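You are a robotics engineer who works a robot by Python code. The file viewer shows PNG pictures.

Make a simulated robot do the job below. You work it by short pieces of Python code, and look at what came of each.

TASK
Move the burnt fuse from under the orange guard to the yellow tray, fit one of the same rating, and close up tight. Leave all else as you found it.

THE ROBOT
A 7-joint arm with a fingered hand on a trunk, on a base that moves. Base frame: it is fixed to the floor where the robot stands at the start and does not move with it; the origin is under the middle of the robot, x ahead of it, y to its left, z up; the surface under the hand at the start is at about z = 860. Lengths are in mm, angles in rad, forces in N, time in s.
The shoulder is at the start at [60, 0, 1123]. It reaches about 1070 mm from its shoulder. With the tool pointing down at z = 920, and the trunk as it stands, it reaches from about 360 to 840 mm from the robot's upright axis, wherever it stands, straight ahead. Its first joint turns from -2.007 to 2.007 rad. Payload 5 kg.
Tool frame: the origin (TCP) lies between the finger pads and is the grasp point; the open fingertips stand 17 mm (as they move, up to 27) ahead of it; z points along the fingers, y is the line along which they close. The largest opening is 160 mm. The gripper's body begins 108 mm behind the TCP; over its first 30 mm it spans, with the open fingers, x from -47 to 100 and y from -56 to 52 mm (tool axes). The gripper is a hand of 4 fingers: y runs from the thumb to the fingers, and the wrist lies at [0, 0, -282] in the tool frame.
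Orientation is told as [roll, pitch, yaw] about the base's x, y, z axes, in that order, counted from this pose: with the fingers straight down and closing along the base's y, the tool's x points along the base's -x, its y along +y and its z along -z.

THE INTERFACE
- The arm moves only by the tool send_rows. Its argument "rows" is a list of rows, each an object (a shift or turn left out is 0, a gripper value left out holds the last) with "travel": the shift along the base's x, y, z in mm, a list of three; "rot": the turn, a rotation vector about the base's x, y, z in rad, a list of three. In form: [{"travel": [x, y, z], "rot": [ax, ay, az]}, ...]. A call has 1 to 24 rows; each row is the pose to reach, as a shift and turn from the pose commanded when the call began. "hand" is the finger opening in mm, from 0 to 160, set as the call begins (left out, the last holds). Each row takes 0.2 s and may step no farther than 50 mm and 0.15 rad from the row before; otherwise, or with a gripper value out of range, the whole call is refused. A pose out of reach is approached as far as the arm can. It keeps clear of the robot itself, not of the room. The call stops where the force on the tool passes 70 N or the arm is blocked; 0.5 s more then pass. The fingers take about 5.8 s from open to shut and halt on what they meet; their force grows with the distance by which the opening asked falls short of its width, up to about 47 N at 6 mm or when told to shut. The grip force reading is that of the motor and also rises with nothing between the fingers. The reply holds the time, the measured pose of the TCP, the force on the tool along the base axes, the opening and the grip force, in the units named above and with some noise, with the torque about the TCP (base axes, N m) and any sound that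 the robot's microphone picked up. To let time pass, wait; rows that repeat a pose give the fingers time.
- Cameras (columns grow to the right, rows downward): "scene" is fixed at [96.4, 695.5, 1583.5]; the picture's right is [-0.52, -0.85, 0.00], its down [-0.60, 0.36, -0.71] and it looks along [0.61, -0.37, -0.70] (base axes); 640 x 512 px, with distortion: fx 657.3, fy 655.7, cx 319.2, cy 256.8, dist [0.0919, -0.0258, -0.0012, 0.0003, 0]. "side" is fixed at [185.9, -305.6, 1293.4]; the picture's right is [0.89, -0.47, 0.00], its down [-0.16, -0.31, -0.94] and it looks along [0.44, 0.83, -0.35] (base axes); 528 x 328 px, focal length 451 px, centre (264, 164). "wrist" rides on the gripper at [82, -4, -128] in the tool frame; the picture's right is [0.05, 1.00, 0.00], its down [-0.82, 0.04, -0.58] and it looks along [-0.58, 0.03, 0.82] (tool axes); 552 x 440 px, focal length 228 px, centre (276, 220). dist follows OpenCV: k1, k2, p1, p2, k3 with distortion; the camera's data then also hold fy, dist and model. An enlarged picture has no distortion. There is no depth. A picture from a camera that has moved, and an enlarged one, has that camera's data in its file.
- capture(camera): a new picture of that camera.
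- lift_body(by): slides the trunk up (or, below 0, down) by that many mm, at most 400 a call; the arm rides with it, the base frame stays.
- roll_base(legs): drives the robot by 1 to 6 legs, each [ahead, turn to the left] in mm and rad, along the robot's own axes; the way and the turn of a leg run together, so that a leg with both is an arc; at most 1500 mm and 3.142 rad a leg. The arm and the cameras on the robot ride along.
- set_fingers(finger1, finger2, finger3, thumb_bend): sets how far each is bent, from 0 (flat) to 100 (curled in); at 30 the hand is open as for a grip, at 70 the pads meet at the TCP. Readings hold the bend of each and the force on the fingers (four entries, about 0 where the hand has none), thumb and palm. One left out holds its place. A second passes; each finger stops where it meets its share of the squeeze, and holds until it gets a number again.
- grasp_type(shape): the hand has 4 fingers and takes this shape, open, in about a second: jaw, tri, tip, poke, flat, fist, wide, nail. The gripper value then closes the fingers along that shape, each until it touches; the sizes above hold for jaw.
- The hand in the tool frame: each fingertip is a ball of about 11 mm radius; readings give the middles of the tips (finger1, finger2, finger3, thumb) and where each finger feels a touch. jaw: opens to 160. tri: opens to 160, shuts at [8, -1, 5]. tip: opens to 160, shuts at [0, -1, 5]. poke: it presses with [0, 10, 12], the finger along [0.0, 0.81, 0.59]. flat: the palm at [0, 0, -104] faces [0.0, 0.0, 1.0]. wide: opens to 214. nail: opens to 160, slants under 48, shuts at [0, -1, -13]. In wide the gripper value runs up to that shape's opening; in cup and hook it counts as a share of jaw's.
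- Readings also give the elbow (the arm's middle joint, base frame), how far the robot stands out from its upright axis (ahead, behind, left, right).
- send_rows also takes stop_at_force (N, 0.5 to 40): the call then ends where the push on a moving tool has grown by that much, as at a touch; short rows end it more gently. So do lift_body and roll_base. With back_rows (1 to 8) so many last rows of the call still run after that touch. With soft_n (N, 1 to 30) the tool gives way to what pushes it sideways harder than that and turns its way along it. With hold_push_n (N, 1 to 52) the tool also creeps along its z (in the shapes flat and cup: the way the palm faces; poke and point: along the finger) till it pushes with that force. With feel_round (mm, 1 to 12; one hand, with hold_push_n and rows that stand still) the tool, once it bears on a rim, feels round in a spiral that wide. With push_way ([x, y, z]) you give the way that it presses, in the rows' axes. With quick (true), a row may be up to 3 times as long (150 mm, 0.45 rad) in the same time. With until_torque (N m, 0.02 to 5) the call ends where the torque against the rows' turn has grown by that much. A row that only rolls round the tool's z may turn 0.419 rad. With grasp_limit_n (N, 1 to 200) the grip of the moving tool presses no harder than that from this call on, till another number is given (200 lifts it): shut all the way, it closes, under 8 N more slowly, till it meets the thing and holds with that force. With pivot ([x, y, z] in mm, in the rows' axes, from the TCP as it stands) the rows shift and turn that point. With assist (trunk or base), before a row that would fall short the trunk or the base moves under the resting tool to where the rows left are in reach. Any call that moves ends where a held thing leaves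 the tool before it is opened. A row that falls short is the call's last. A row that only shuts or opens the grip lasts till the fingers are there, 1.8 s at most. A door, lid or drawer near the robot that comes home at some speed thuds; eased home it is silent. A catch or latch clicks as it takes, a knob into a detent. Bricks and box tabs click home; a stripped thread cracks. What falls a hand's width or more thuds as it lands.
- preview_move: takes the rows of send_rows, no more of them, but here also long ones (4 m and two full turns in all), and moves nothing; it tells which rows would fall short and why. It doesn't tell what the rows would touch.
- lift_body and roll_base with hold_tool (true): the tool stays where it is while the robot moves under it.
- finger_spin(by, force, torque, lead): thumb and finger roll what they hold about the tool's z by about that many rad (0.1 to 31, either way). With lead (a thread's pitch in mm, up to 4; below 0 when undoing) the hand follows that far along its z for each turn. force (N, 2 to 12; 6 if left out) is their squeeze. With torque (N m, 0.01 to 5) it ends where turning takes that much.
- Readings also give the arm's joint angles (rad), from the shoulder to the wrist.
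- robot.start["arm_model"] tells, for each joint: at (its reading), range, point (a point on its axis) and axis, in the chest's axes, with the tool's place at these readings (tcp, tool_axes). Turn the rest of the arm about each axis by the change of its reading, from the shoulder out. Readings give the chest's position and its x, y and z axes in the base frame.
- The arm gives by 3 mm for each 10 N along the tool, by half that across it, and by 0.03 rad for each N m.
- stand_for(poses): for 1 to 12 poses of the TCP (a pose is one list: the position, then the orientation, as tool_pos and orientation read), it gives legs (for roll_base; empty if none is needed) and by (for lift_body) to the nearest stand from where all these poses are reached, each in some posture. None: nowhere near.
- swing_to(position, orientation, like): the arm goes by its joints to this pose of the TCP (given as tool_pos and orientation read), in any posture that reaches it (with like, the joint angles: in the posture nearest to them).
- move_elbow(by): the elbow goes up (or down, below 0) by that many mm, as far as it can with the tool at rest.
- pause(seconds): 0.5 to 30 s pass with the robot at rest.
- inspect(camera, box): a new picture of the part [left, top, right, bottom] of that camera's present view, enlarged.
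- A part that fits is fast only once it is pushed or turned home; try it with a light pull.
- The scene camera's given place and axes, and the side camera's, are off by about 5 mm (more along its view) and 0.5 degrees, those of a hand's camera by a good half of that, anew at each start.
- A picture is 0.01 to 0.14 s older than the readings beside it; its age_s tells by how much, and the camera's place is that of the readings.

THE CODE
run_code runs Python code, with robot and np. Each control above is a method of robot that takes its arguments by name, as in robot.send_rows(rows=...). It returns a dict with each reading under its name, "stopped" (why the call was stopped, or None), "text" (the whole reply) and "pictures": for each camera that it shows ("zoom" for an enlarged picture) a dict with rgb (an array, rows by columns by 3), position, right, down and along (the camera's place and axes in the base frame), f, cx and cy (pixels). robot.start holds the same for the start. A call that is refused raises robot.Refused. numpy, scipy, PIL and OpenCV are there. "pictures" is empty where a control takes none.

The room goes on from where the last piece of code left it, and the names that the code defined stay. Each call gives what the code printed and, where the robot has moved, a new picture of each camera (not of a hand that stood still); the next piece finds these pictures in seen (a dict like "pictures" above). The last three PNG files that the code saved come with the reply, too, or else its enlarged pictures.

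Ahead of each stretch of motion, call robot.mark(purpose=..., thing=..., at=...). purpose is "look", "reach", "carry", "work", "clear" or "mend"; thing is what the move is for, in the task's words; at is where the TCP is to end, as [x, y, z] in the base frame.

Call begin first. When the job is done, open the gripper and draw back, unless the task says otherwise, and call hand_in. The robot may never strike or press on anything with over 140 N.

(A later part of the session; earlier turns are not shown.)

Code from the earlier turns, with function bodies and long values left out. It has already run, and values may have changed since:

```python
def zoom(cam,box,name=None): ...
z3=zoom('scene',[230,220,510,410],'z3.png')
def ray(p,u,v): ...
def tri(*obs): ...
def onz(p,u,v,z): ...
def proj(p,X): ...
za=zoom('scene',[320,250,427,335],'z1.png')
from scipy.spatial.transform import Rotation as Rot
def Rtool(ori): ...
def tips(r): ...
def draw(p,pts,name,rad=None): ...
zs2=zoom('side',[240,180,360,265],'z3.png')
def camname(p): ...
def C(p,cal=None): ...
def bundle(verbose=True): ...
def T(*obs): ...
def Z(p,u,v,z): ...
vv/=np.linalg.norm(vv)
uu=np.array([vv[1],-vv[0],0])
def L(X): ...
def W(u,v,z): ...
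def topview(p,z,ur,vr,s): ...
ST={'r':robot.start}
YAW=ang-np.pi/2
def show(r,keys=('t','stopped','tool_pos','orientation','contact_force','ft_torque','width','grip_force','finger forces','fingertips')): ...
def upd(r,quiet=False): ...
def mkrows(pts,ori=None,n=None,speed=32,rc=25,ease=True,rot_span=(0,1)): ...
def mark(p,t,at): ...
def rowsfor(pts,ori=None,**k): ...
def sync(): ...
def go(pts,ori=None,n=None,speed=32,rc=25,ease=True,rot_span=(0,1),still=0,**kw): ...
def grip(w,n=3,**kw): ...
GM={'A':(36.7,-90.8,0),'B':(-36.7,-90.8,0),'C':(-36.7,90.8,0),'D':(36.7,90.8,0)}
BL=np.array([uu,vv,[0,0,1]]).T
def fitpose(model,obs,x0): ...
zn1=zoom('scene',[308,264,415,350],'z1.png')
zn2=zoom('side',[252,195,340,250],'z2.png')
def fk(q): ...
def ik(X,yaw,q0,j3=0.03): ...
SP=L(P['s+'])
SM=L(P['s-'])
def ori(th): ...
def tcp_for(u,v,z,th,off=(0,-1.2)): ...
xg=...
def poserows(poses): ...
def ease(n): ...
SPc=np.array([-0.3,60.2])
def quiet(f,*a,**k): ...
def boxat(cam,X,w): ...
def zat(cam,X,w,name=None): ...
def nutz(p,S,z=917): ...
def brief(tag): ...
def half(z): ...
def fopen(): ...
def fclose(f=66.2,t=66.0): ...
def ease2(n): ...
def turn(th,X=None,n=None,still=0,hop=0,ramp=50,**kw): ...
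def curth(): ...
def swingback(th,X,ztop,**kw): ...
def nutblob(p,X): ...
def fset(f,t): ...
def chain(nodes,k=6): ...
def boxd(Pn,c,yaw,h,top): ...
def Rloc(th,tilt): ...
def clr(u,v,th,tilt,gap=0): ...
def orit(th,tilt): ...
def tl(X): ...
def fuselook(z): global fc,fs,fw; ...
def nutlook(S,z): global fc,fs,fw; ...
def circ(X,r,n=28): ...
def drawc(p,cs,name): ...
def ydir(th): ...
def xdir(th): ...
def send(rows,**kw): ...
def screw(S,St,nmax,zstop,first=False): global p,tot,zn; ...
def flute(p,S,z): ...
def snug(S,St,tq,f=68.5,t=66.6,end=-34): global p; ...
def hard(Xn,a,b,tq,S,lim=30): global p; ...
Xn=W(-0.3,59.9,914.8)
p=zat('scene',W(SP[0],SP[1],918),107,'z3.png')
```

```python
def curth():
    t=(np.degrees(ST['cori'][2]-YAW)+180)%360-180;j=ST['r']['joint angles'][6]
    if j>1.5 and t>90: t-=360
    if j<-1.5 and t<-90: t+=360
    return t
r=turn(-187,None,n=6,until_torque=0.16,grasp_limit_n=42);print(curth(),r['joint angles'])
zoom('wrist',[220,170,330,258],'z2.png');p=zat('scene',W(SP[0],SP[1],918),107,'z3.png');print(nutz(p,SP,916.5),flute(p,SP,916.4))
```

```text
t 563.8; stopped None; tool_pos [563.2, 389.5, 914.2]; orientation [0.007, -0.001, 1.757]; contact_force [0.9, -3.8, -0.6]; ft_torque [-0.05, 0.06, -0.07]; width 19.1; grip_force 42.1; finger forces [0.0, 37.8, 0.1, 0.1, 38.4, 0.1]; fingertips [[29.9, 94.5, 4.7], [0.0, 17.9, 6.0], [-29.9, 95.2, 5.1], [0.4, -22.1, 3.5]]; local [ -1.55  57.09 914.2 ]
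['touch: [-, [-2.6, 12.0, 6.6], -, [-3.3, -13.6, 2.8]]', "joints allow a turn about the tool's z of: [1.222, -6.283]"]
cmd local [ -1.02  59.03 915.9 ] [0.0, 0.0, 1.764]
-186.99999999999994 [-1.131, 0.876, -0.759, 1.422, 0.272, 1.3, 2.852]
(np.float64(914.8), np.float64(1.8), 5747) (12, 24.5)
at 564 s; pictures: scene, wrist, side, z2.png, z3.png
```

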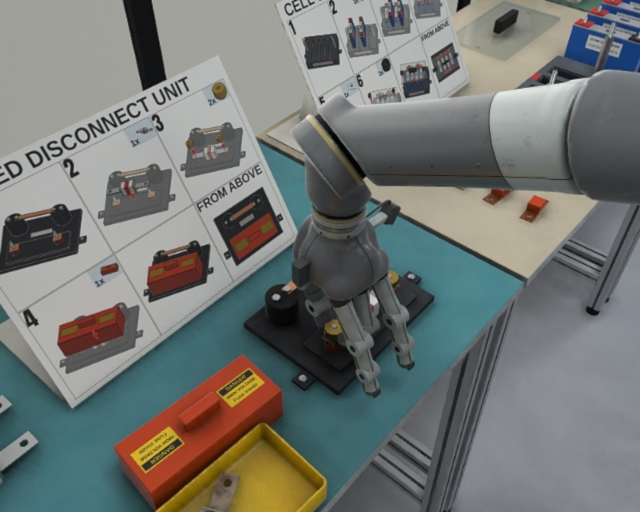

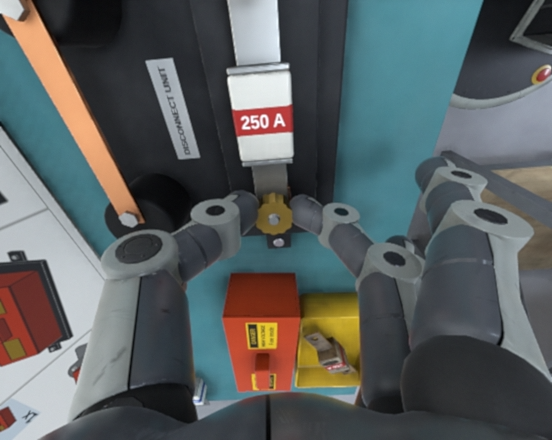

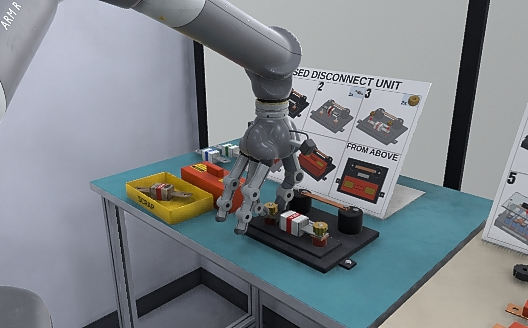

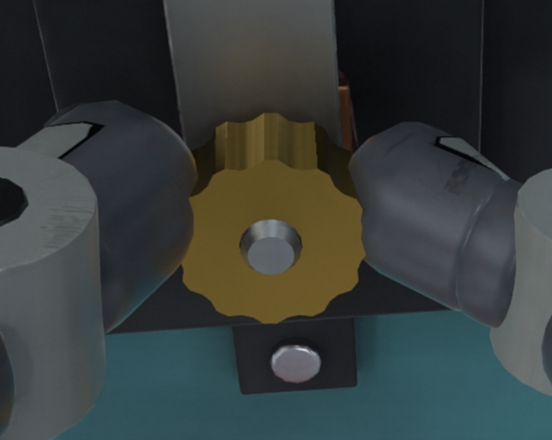

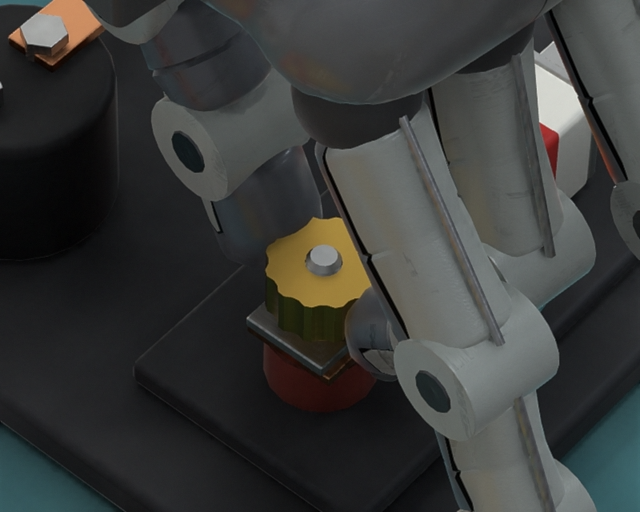

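```python
Xn=W(-0.3,60.2,915)
r=quiet(grip,33,n=1);brief('open')
r=quiet(turn,-170,Xn+0.8*ydir(-170),n=3)
p=zat('scene',W(SP[0],SP[1],918),107);print('before',nutz(p,SP,916.5),flute(p,SP,916.4))
r=quiet(grip,0,n=1,grasp_limit_n=36);brief('close');zoom('wrist',[220,170,330,258],'z1.png')
r=turn(-183,Xn+0.8*ydir(-183),n=7,until_torque=0.3);print(curth())
zoom('wrist',[220,170,330,258],'z2.png');p=zat('scene',W(SP[0],SP[1],918),107,'z3.png');print(flute(p,SP,916.4))
```

```text
open 565.8 [ -1.52  57.5  913.9 ] F [-0.3, -0.4, -0.2] Tz 0.02 ff [0.1, 0.1, 0.1, 0.0, 0.0, 0.0] [-0.2, 27.2, 6.8] [0.0, -28.7, 3.3] []
before (np.float64(916.5), np.float64(1.6), 7890) (12, 25.0)
close 569.4 [ -1.1   61.05 912.6 ] F [1.6, 1.3, -1.6] Tz -0.03 ff [0.0, 31.1, 0.1, 0.1, 32.8, 0.0] [-0.2, 18.3, 5.4] [0.0, -22.0, 3.2] ['touch: [-, [0.1, 11.8, 6.3], -, [-0.3, -13.0, 3.1]]']
t 571.4; stopped stopped in row 6: the torque grew by the amount asked; the commanded pose is now the measured one; tool_pos [562.6, 393.5, 912.6]; orientation [0.003, -0.001, 1.904]; contact_force [-0.9, -0.6, -0.3]; ft_torque [-0.06, 0.1, 0.26]; width 20.9; grip_force 36.2; finger forces [0.0, 34.3, 0.0, 0.0, 33.1, 0.0]; fingertips [[30.3, 100.3, 3.6], [-0.2, 18.3, 5.4], [-29.8, 100.0, 3.5], [0.0, -22.0, 3.2]]; local [ -0.88  61.08 912.6 ]
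['touch: [-, [-1.1, 12.2, 6.2], -, [1.1, -12.8, 3.5]]', "joints allow a turn about the tool's z of: [1.222, -6.283]", 'stopped in row 6: the torque grew by the amount asked; the commanded pose is now the measured one']
cmd local [ -0.88  61.08 912.6 ] [0.003, -0.001, 1.904]
-179.00083713724314
(12, 25.0)
at 571 s; pictures: scene, wrist, side, z1.png, z2.png, z3.png
```

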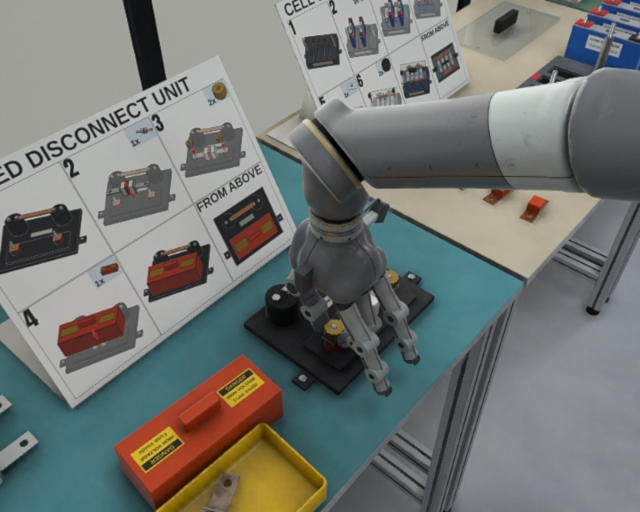

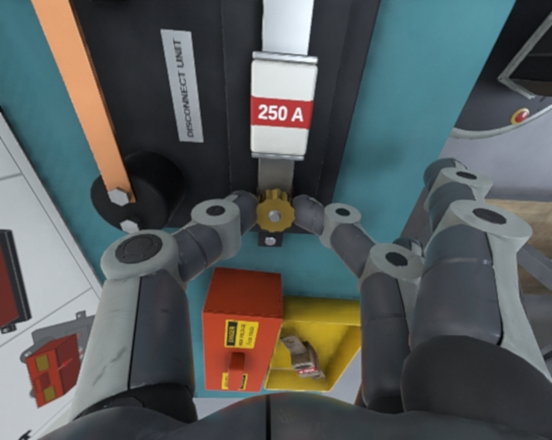

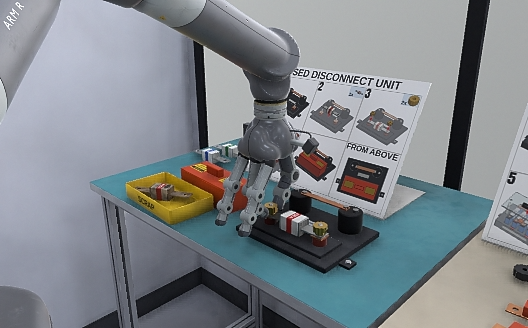

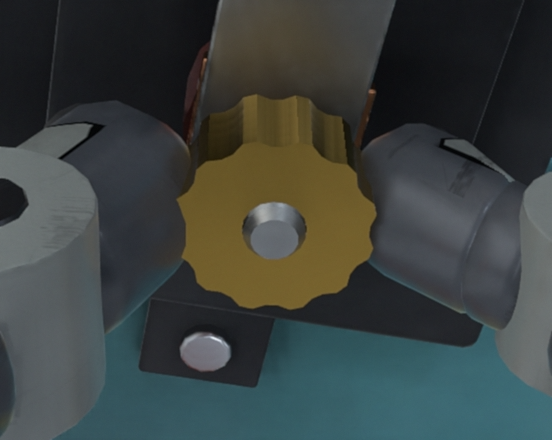

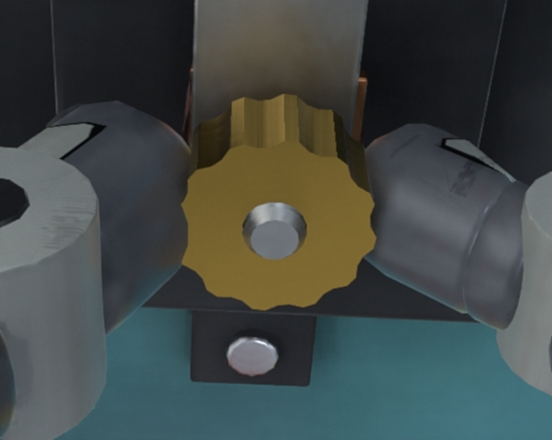

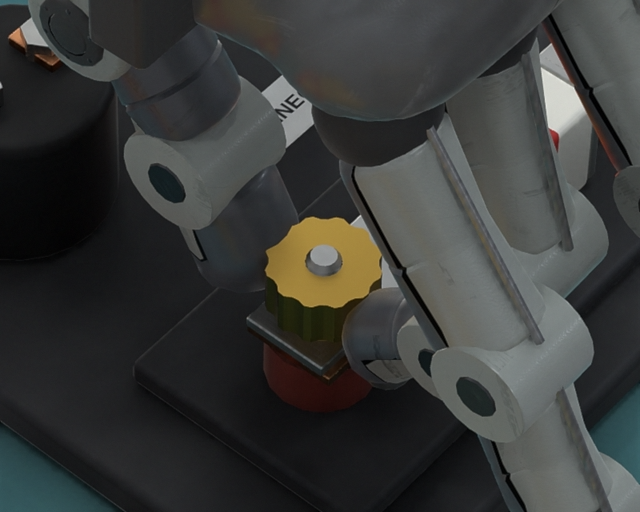

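```python
mark('clear','left thumb nut',W(*SPc,944))
r=quiet(grip,34,n=1);brief('open')
Xn=W(-0.3,-60.2,915)
mark('reach','right thumb nut',Xn)
r=go([W(-1,60.5,948),W(-1,-60.5,948),Xn+0.8*ydir(-153)],ori(-153),rc=14,speed=24,rot_span=(0.2,0.8));print(r['joint angles'])
fw=zoom('wrist',[220,170,330,258],'z1.png');p=zat('scene',W(SM[0],SM[1],918),107,'z2.png');print(nutz(p,SM,916.6),flute(p,SM,916.6))
```

```text
open 573.6 [ -1.85  60.03 911.3 ] F [0.0, -0.8, -0.9] Tz -0.01 ff [0.0, 0.0, 0.0, 0.0, 0.0, 0.0] [0.1, 27.7, 6.7] [0.1, -29.8, 3.7] []
t 575.9; stopped None; tool_pos [598.8, 278.5, 914.6]; orientation [0.0, 0.0, 2.346]; contact_force [-0.8, -0.5, -0.3]; ft_torque [0.01, 0.0, 0.01]; width 33.0; grip_force 0.1; finger forces [0.0, 0.0, 0.0, 0.0, 0.0, 0.1]; fingertips [[30.3, 121.8, -12.2], [0.1, 27.7, 6.7], [-30.7, 121.8, -12.3], [0.1, -29.8, 3.7]]; local [ -2.18 -59.47 914.6 ]
["joints allow a turn about the tool's z of: [1.92, -5.934]"]
cmd local [ -1.01 -60.56 915.  ] [0.0, 0.0, 2.358]
[-0.904, 0.759, -0.627, 1.553, 0.183, 1.168, 2.178]
(np.float64(916.65), np.float64(1.4), 6435) (12, 0.7)
at 576 s; pictures: scene, wrist, side, z1.png, z2.png
```

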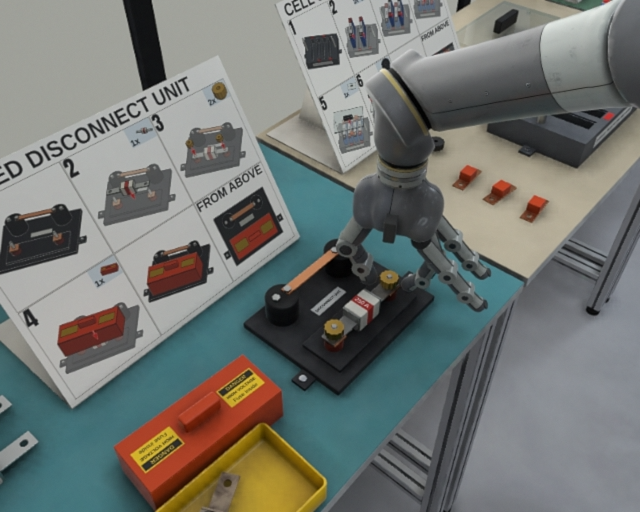

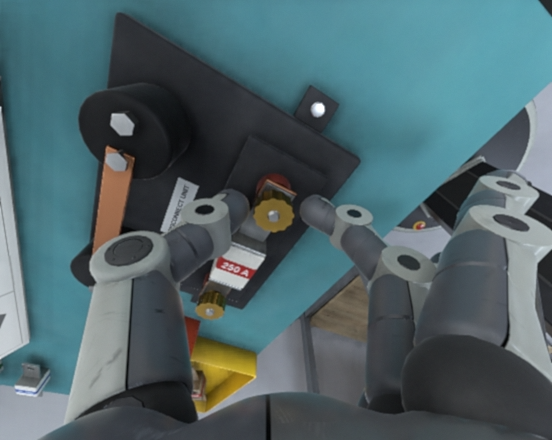

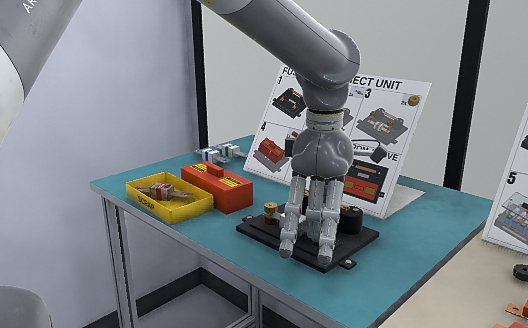

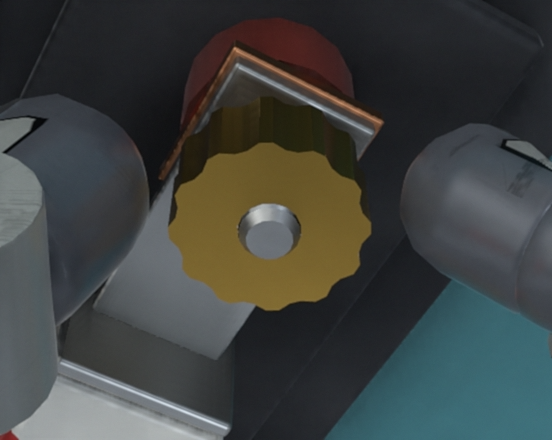

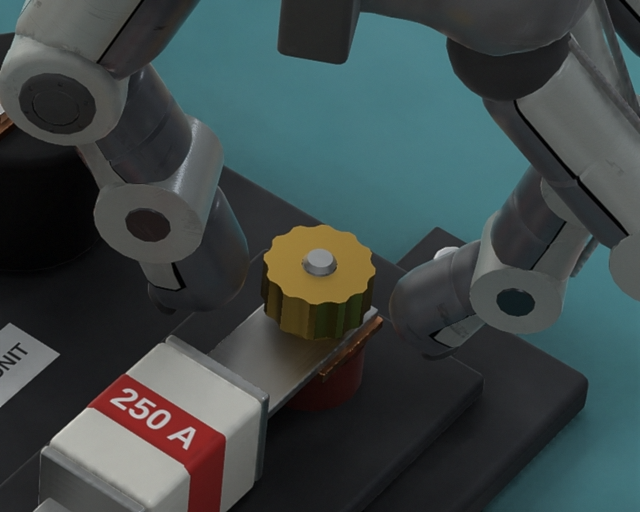

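```python
mark('work','right thumb nut',Xn)
r=quiet(grip,0,n=1,grasp_limit_n=40);brief('close');zoom('wrist',[220,170,330,258],'z1.png')
r=turn(-176,Xn+0.6*ydir(-176),n=10,until_torque=float(np.clip(0.48-r['ft_torque'][2],0.35,0.55)));print(curth())
zoom('wrist',[220,170,330,258],'z2.png');p=zat('scene',W(SM[0],SM[1],918),107,'z3.png');print(nutz(p,SM,916.6),flute(p,SM,916.6))
```

```text
close 577.4 [  0.47 -59.08 912.2 ] F [1.0, 1.9, 0.2] Tz -0.02 ff [0.0, 34.4, 0.1, 0.1, 36.8, 0.0] [-0.2, 20.8, 5.5] [0.6, -21.3, 2.6] ['touch: [-, [0.6, 12.7, 5.1], -, [-0.2, -12.1, 2.9]]']
t 580.0; stopped None; tool_pos [601.3, 279.6, 912.5]; orientation [0.001, 0.001, 1.957]; contact_force [2.1, 1.4, -0.3]; ft_torque [-0.05, 0.03, 0.34]; width 22.3; grip_force 40.3; finger forces [0.0, 35.1, 0.1, 0.1, 38.1, 0.1]; fingertips [[29.9, 102.4, 2.3], [-0.4, 19.1, 5.4], [-30.1, 101.5, 1.8], [0.6, -21.3, 2.6]]; local [  0.54 -59.21 912.5 ]
['touch: [-, [0.0, 13.5, 5.2], -, [0.6, -13.0, 2.8]]', "joints allow a turn about the tool's z of: [1.571, -6.283]"]
cmd local [ -0.9  -60.24 915.  ] [0.0, 0.0, 1.956]
-176.0
(np.float64(916.35), np.float64(3.2), 6210) (12, 27.8)
at 580 s; pictures: scene, wrist, side, z1.png, z2.png, z3.png
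```

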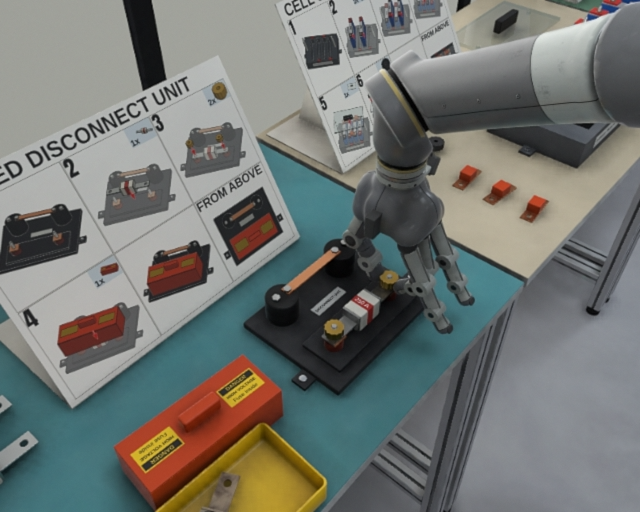

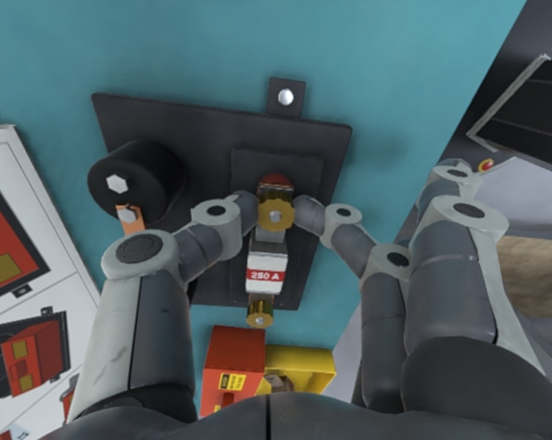

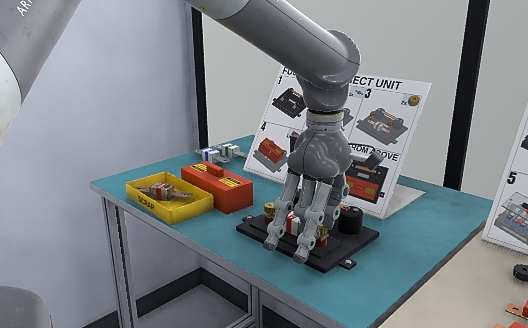

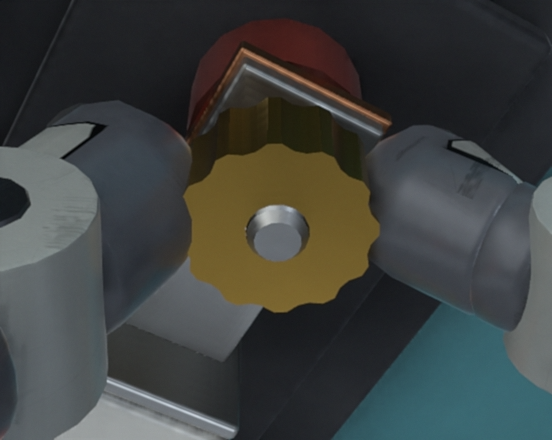

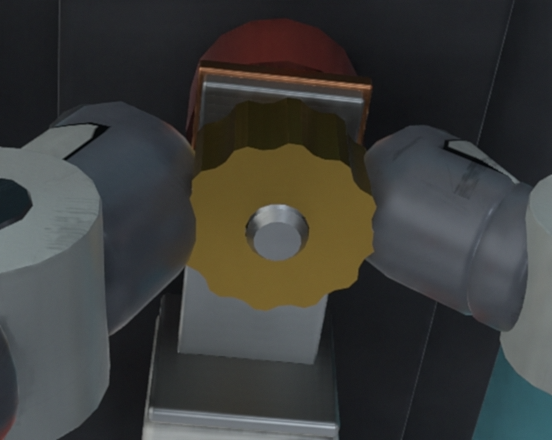

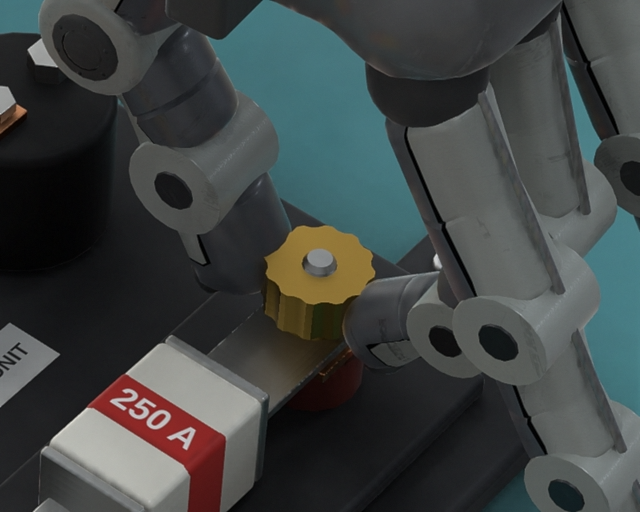

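```python
r=turn(-186,None,n=6,until_torque=0.16);print(curth())
zoom('wrist',[220,170,330,258],'z2.png');p=zat('scene',W(SM[0],SM[1],918),107,'z3.png');print(flute(p,SM,916.6))
```

```text
t 581.5; stopped None; tool_pos [601.4, 279.5, 912.6]; orientation [0.001, 0.008, 1.786]; contact_force [1.5, 1.7, -0.1]; ft_torque [-0.03, 0.06, 0.43]; width 22.0; grip_force 40.3; finger forces [0.1, 36.8, 0.0, 0.0, 39.6, 0.1]; fingertips [[29.9, 102.4, 2.3], [0.1, 20.1, 4.2], [-30.1, 101.5, 1.8], [0.6, -21.3, 2.6]]; local [  0.6  -59.33 912.6 ]
['touch: [-, [-1.6, 12.3, 4.6], -, [0.8, -13.1, 3.1]]', "joints allow a turn about the tool's z of: [1.396, -6.283]"]
cmd local [ -0.9  -60.24 915.  ] [0.0, 0.0, 1.782]
-186.0
(12, 21.2)
at 581 s; pictures: scene, wrist, side, z2.png, z3.png
```

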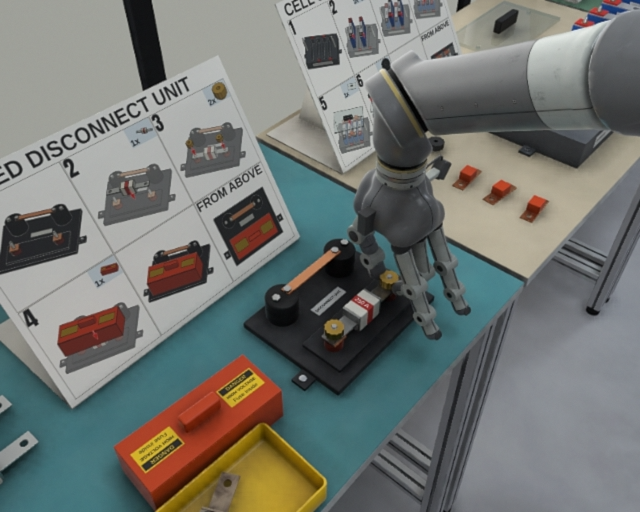

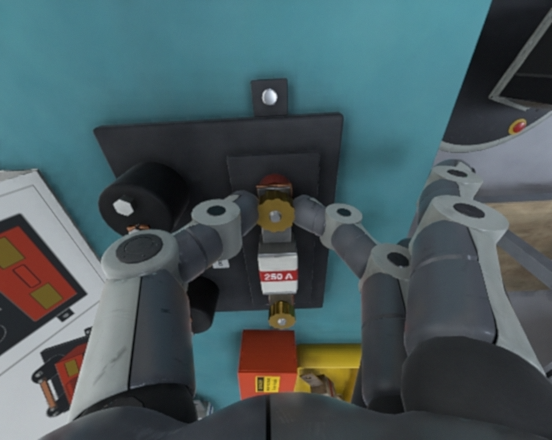

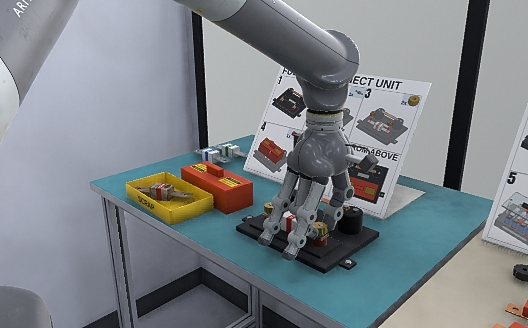

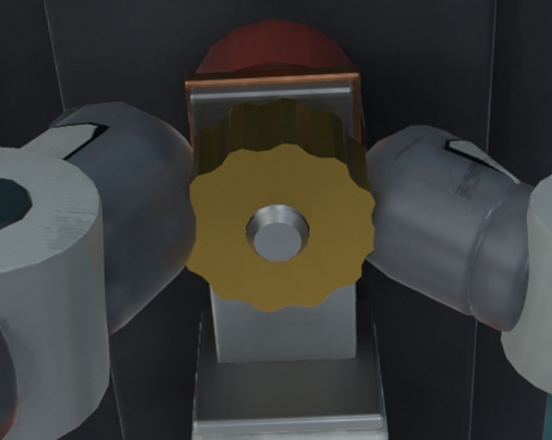

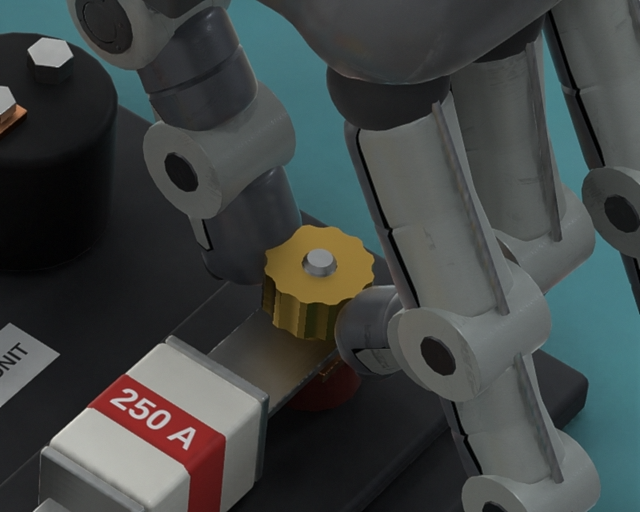

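```python
a=zoom('scene',[100,340,330,512],'z1.png');b=zoom('side',[110,135,270,235],'z2.png')
mark('clear','right thumb nut',W(0,60,978))
r=quiet(grip,35,n=1);brief('open')
ST['cmd']=ST['cmd']-np.array([0,0,1.2])+0.5*uu+0.5*vv
r=go([W(-0.5,-60,975),W(5,70,980)],ori(-100),rc=30,rot_span=(0.16,1))
mark('reach','orange guard',W(xg[0],xg[1],914.5))
r=upd(robot.grasp_type(shape='jaw'))
gth=np.degrees(xg[5])
r=go([W(xg[0]+1,xg[1],978),W(xg[0]+1,xg[1],948)],ori(gth),rc=30,rot_span=(0,0.93),hand=94,grasp_limit_n=25)
c=zoom('wrist',[130,0,480,280],'z3.png')
```

```text
open 583.0 [ -0.56 -60.   913.8 ] F [-0.7, -0.3, 0.8] Tz 0.01 ff [0.1, 0.0, 0.0, 0.1, 0.1, 0.1] [-0.6, 26.7, 4.8] [0.0, -30.7, 4.3] []
t 586.9; stopped None; tool_pos [565.4, 403.4, 980.7]; orientation [0.003, 0.002, -3.007]; contact_force [1.0, -0.5, -0.8]; ft_torque [0.04, -0.04, -0.04]; width 35.6; grip_force 0.1; finger forces [0.0, 0.1, 0.1, 0.0, 0.1, 0.0]; fingertips [[30.1, 124.2, -15.3], [-0.6, 26.7, 4.8], [-30.3, 125.9, -14.9], [0.0, -30.7, 4.3]]; local [  4.86  69.62 980.7 ]
["joints allow a turn about the tool's z of: [2.793, -5.061]"]
cmd local [  5.  70. 980.] [0.0, 0.0, -3.0]
t 587.8; stopped None; tool_pos [565.5, 403.4, 980.9]; orientation [0.002, 0.002, -3.009]; contact_force [0.1, -1.0, 0.0]; ft_torque [0.03, 0.0, -0.02]; width 159.5; grip_force 0.2; finger forces [0.0, 0.0, 0.0, 0.1, 0.0, 0.0]; fingertips [[31.0, 92.3, 6.1], [-0.3, 87.3, 7.1], [-29.4, 92.1, 6.2], [-0.2, -89.1, 6.4]]; local [  4.95  69.59 980.9 ]
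[]
t 591.5; stopped None; tool_pos [529.5, 593.6, 948.6]; orientation [-0.001, -0.004, -1.351]; contact_force [0.3, 0.8, 0.6]; ft_torque [0.0, -0.02, 0.03]; width 93.4; grip_force 0.1; finger forces [0.0, 0.0, 0.0, 0.1, 0.0, 0.1]; fingertips [[30.7, 56.7, 6.4], [0.2, 56.1, 5.8], [-30.3, 56.9, 6.3], [0.2, -58.7, 4.8]]; local [ 29.8  261.57 948.6 ]
["joints allow a turn about the tool's z of: [3.142, -3.316]"]
cmd local [ 29.85 262.61 948.  ] [0.0, 0.0, -1.34]
at 592 s; pictures: scene, wrist, side, z1.png, z2.png, z3.png
```

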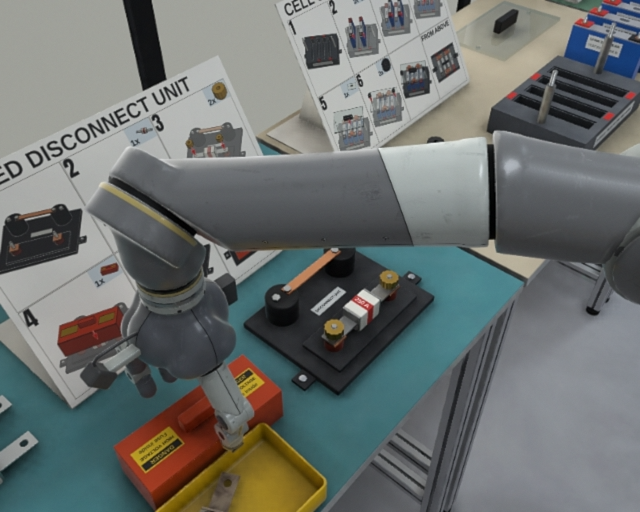

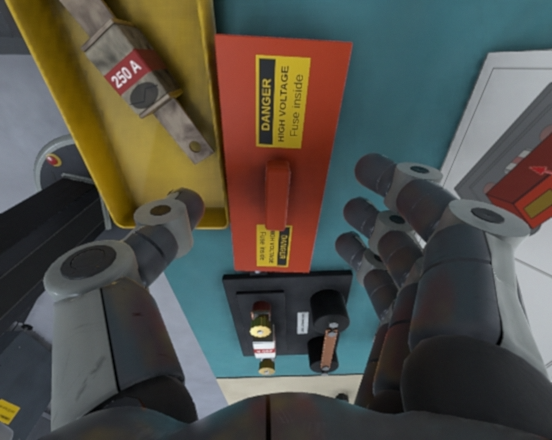

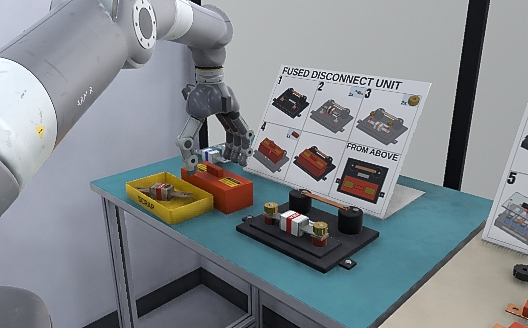

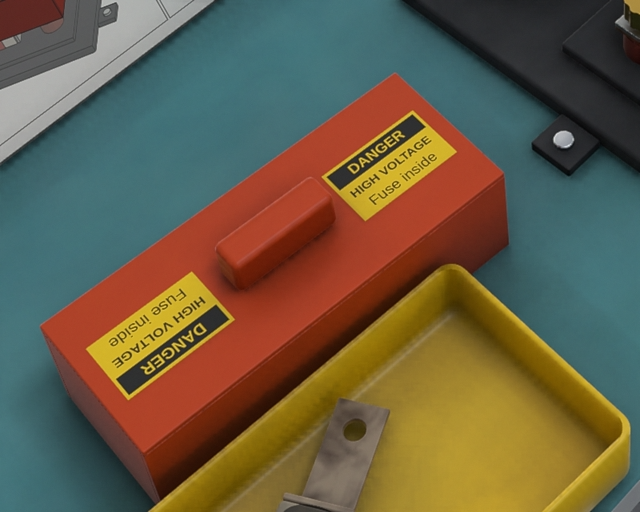

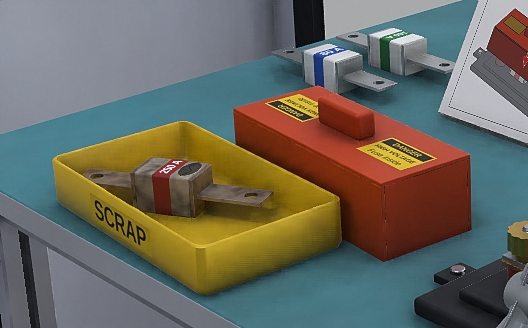

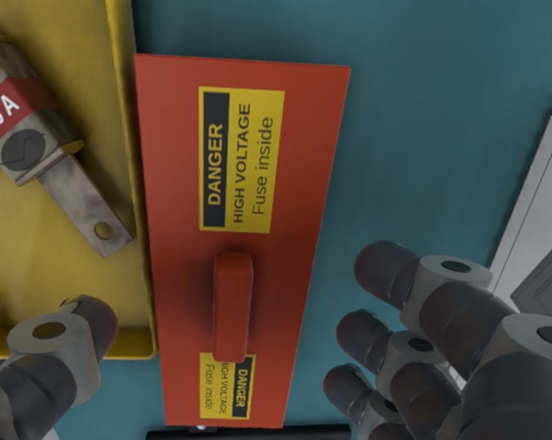

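```python
fc=zoom('scene',[308,264,415,350],'z1.png');fs=zoom('side',[252,195,340,250],'z2.png')
for S in (SP,SM): print(nutz(fc,S,916.5),nutz(zn1,S,916.5),nutz(fs,S,916.5),nutz(zn2,S,916.5),flute(fc,S,916.5))
print([L(Z(c,*q,917)) for q in [(134,53),(351,66),(282,429),(165,425)]])
r=go([W(xg[0]+1.1,xg[1],914.5)],ori(gth),n=6,stop_at_force=3,hand=86)
if not r['stopped']:
    r=grip(0,n=1,grasp_limit_n=25)
c=zoom('wrist',[130,0,480,300],'z3.png')
```

```text
(np.float64(916.45), np.float64(1.6), 7887) (np.float64(916.55), np.float64(1.9), 7934) (np.float64(916.65), np.float64(0.4), 1897) (np.float64(916.8), np.float64(0.6), 1971) (12, 24.9)
(np.float64(916.6), np.float64(1.4), 6335) (np.float64(916.65), np.float64(1.4), 6321) (np.float64(916.5), np.float64(0.1), 2622) (np.float64(916.55), np.float64(0.1), 2607) (12, 21.1)
[array([  1.4 , 355.84, 917.  ]), array([ 75.04, 348.87, 917.  ]), array([ 57.83, 166.52, 917.  ]), array([-16.09, 174.2 , 917.  ])]
t 593.3; stopped None; tool_pos [528.0, 594.2, 914.0]; orientation [-0.002, -0.002, -1.352]; contact_force [1.0, 0.4, 0.0]; ft_torque [-0.01, 0.02, 0.01]; width 85.3; grip_force 0.1; finger forces [0.0, 0.0, 0.1, 0.0, 0.0, 0.0]; fingertips [[29.6, 53.4, 5.9], [0.0, 53.6, 6.0], [-29.9, 53.1, 6.4], [-0.5, -55.0, 4.3]]; local [ 28.56 262.6  914.  ]
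["joints allow a turn about the tool's z of: [2.967, -3.316]"]
cmd local [ 29.95 262.61 914.5 ] [0.0, 0.0, -1.34]
t 594.8; stopped None; tool_pos [528.1, 594.4, 914.2]; orientation [-0.001, -0.002, -1.352]; contact_force [-0.3, 0.4, 0.6]; ft_torque [-0.01, -0.04, -0.01]; width 68.2; grip_force 25.2; finger forces [7.8, 7.9, 7.9, 0.0, 23.6, 0.0]; fingertips [[30.1, 44.9, 6.2], [0.0, 45.0, 5.9], [-30.3, 45.2, 6.2], [0.3, -46.9, 4.2]]; local [ 28.72 262.76 914.2 ]
['mean force: [0.04, 0.06, -0.02]', 'touch: [[30.0, 37.3, 5.9], [0.1, 36.8, 5.9], [-30.2, 37.5, 6.2], [0.2, -37.0, 4.3]]', "joints allow a turn about the tool's z of: [2.967, -3.316]"]
cmd local [ 29.95 262.61 914.5 ] [0.0, 0.0, -1.34]
at 595 s; pictures: scene, wrist, side, z1.png, z2.png, z3.png
```

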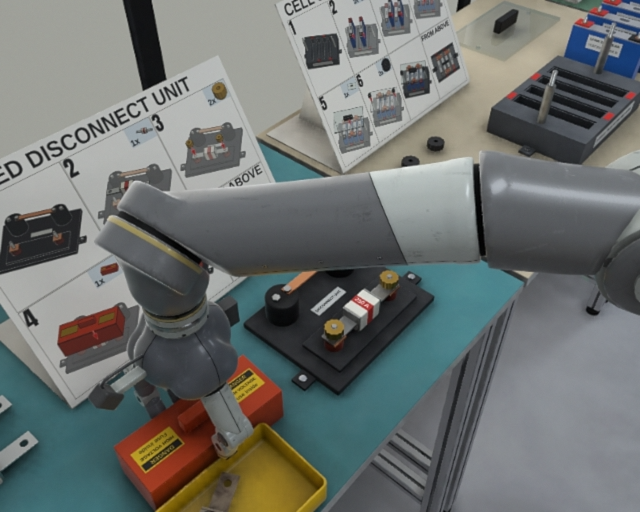

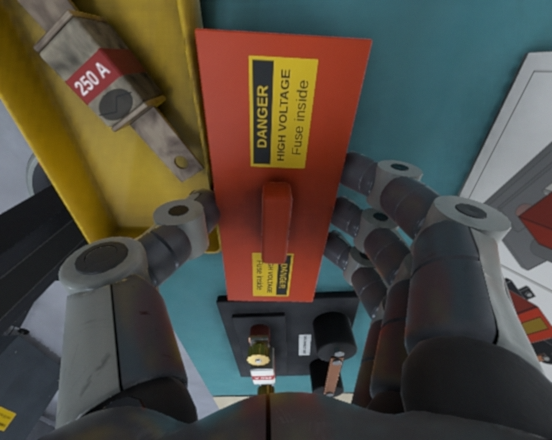

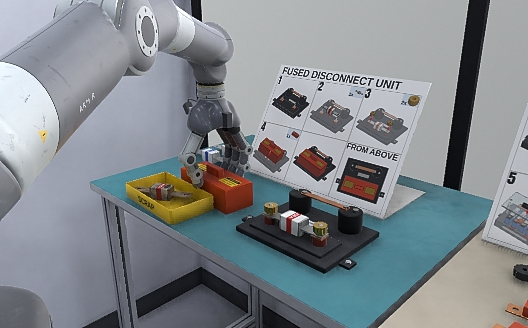

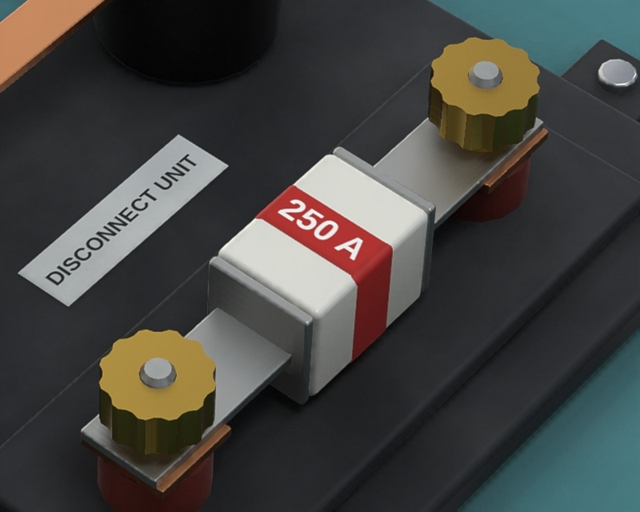

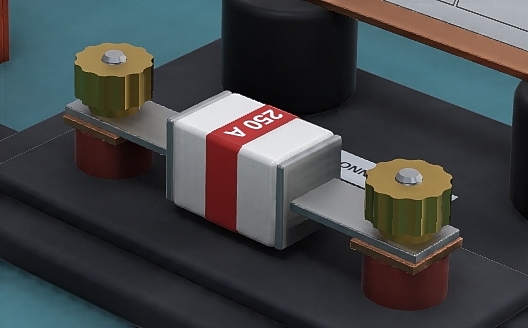

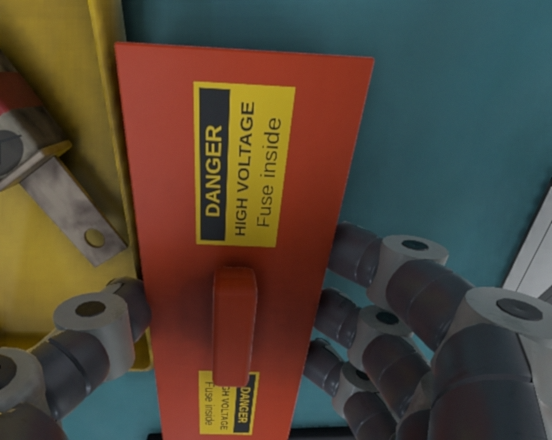

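```python
mark('carry','orange guard',W(0,-0.3,926.5))
path=[W(30.5,262,990),W(0.2,-0.3,992),W(0.2,-0.3,942)]
rows=rowsfor(path,ori(0),rc=18,speed=30,rot_span=(0.2,0.8));print(len(rows),robot.preview_move(rows=rows)['text'])
r=send(rows)
gc=zoom('scene',[270,220,450,390],'z1.png');gs=zoom('side',[232,175,372,270],'z2.png');gw=zoom('wrist',[130,0,480,320],'z3.png')
```

```text
16 every row is in reach
fingertips at the last pose, as now bent (base frame): [[616.0, 377.0, 936.0], [625.0, 349.0, 936.0], [634.0, 320.0, 936.0], [537.0, 321.0, 938.0]]
t 598.3; stopped None; tool_pos [583.2, 333.2, 941.6]; orientation [-0.003, 0.004, -1.264]; contact_force [-0.4, 0.1, -1.2]; ft_torque [-0.02, 0.02, 0.0]; width 68.0; grip_force 25.1; finger forces [8.2, 8.3, 8.2, 0.1, 24.5, 0.0]; fingertips [[30.1, 44.9, 6.2], [0.0, 45.0, 5.9], [-30.3, 45.2, 6.2], [0.3, -46.9, 4.2]]; local [ -0.02  -2.63 941.6 ]
['touch: [[30.1, 37.5, 5.7], [-0.2, 37.5, 5.5], [-30.0, 37.1, 5.7], [0.3, -37.0, 3.8]]', "joints allow a turn about the tool's z of: [4.712, -3.316]"]
cmd local [  0.2  -0.3 942. ] [0.0, 0.0, -1.255]
at 598 s; pictures: scene, wrist, side, z1.png, z2.png, z3.png
```

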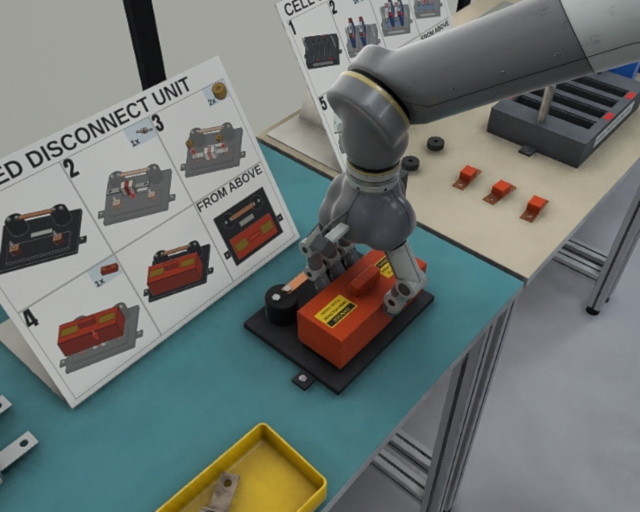

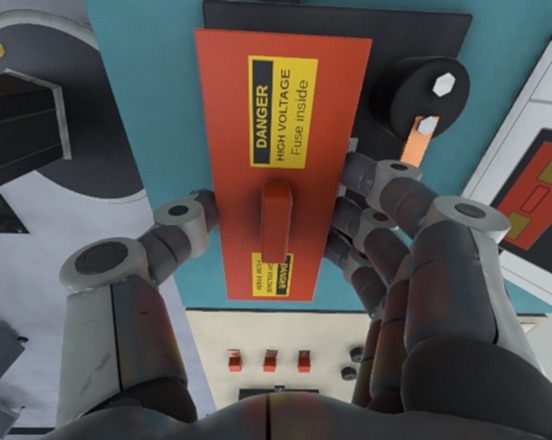

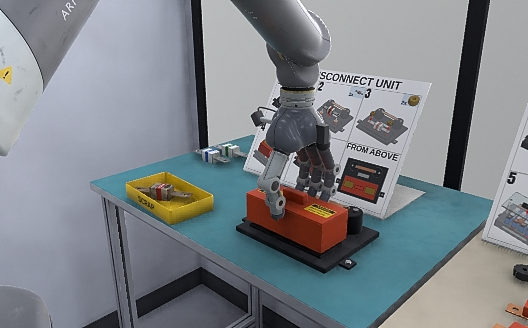

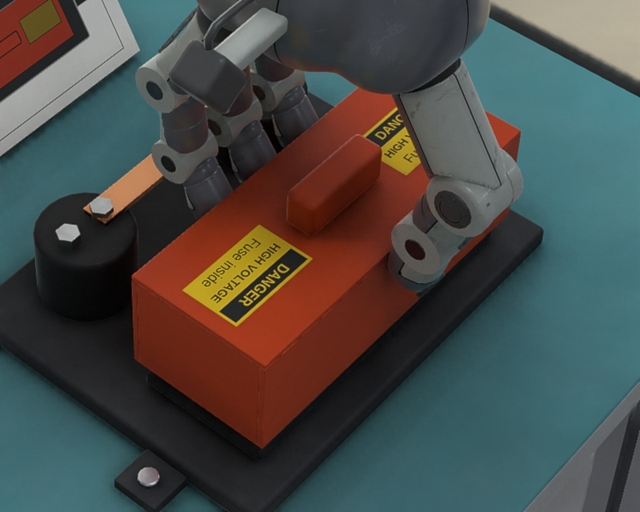

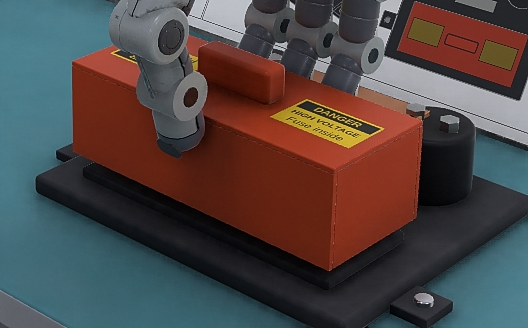

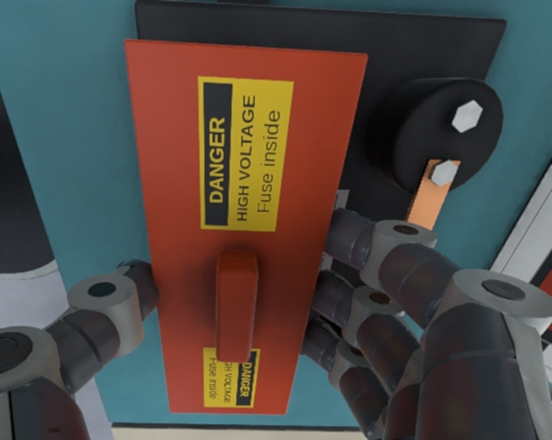

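```python
x0,_=fitpose(GM,[('A',z3,350,102),('B',za,625,130),('C',z3,254,337),('D',z3,154,268),('Bb',za,601,291),('Cb',z3,252,397),('A',zs2,446,145),('B',zs2,350,202),('C',zs2,55,81),('D',zs2,158,37),('Bb',zs2,346,314),('Cb',zs2,58,179),('Ab',zs2,441,252)],[0,0,929,0,0,0])
x1,_=fitpose(GM,[('B',gc,521,131),('C',gc,266,366),('D',gc,131,275),('Cb',gc,263,449),('Db',gc,135,358),('A',gs,423,121),('B',gs,335,171),('C',gs,72,61),('Bb',gs,330,271),('Cb',gs,74,151),('Ab',gs,417,217)],[0,0,944,0,0,0])
print(x1-x0,np.round((x1-x0)[3:],4).tolist())
print('wrist',[L(Z(gw,*q,x1[2])) for q in [(124,39),(368,54),(286,415),(169,412)]],'plate edge',L(Z(gw,140,1,872)),L(Z(gw,505,20,872)))
```

```text
pose [ -0.53  -0.58 929.12] [0.001, -0.003, 0.001] rms 0.56
pose [ -0.94  -1.45 945.42] [0.01, -0.005, -0.001] rms 0.53
[-0.41 -0.87 16.29  0.01 -0.   -0.  ] [0.0091, -0.0029, -0.0021]
wrist [array([-36.6 ,  89.69, 945.42]), array([ 36.64,  89.09, 945.42]), array([ 35.07, -89.62, 945.42]), array([-38.19, -89.01, 945.42])] plate edge [-47.27 108.85 872.  ] [121.27 109.11 872.  ]
at 598 s; pictures: none, as the robot has not moved
```

```python
mark('work','orange guard',W(0.5,0.6,924))
o=(Rot.from_rotvec(BL@np.array([-0.007,0.002,0.004]))*Rot.from_euler('xyz',ST['cori'])).as_euler('xyz')
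r=go([W(0.55,0.55,938),W(0.55,0.55,920.5)],o,n=11,ease=False,rc=1,rot_span=(0,0.2),stop_at_force=16)
gc=zoom('scene',[270,220,450,390],'z1.png');gs=zoom('side',[240,180,360,265],'z2.png')
```

```text
t 600.8; stopped None; tool_pos [582.6, 335.3, 925.8]; orientation [0.003, -0.001, -1.256]; contact_force [-0.8, -1.5, 11.9]; ft_torque [0.06, -0.09, 0.0]; width 68.0; grip_force 24.9; finger forces [8.3, 8.3, 8.3, 0.1, 26.4, 0.1]; fingertips [[29.4, 44.2, 6.0], [0.0, 45.0, 5.9], [-30.3, 45.2, 6.2], [0.3, -46.9, 4.2]]; local [  0.06  -0.45 925.8 ]
['touch: [[30.1, 36.5, 6.3], [-0.5, 36.4, 6.4], [-30.6, 36.5, 5.7], [0.0, -36.7, 4.5]]', "joints allow a turn about the tool's z of: [4.538, -3.316]", 'heard: snap']
cmd local [  0.55   0.55 920.5 ] [-0.002, -0.007, -1.251]
at 601 s; pictures: scene, wrist, side, z1.png, z2.png
```

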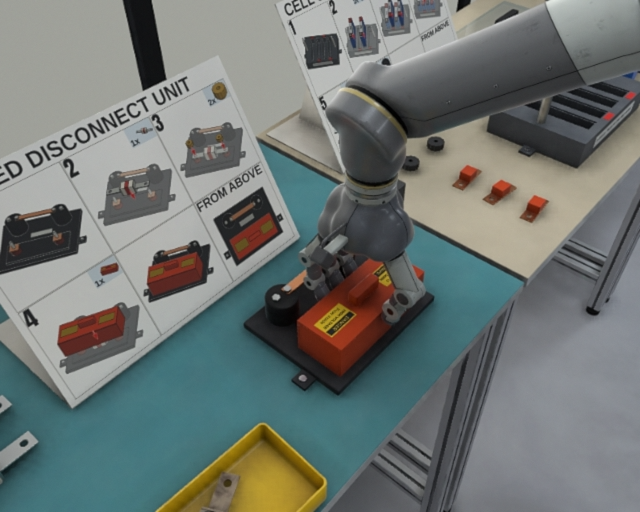

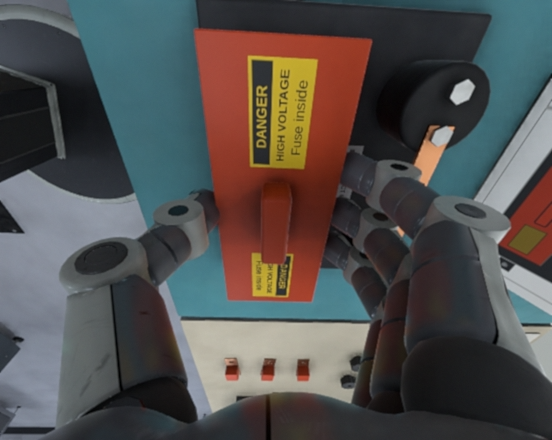

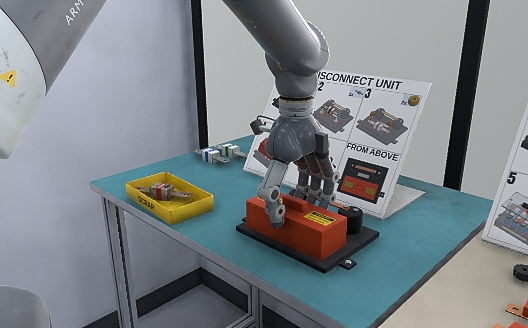

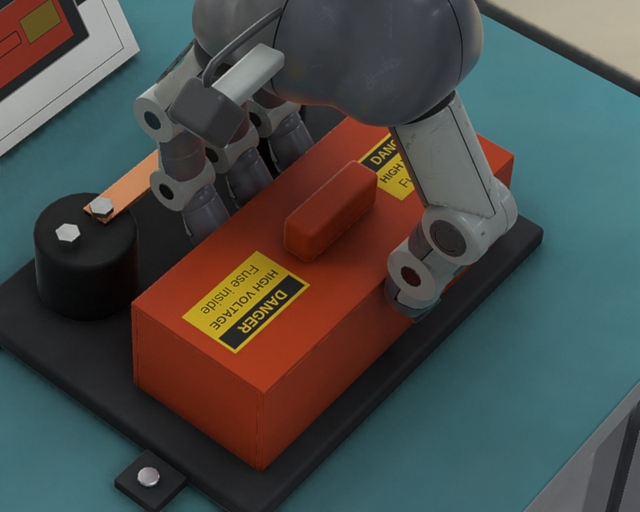

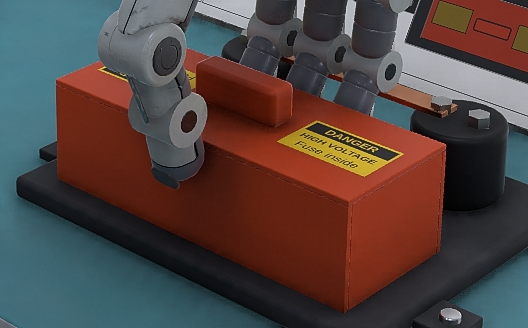

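```python
r=go([W(0.4,0.3,926.9)],None,n=3,still=2)
gs=zoom('side',[240,180,360,265],'z2.png')
```

```text
t 601.9; stopped None; tool_pos [582.7, 335.3, 926.3]; orientation [-0.001, -0.005, -1.256]; contact_force [0.2, -0.5, -1.9]; ft_torque [0.06, -0.19, 0.03]; width 68.1; grip_force 24.9; finger forces [8.1, 8.1, 8.0, 0.0, 24.5, 0.1]; fingertips [[29.4, 44.2, 6.0], [0.0, 45.0, 5.9], [-30.3, 45.2, 6.2], [0.3, -46.9, 4.2]]; local [  0.16  -0.48 926.3 ]
['mean force: [0.25, -0.3, -1.41]', 'touch: [[29.8, 36.4, 5.6], [0.0, 37.2, 5.3], [-30.6, 36.6, 5.7], [0.1, -37.4, 4.3]]', "joints allow a turn about the tool's z of: [4.712, -3.316]"]
cmd local [  0.4   0.3 926.9] [-0.002, -0.007, -1.251]
at 602 s; pictures: scene, wrist, side, z2.png
```

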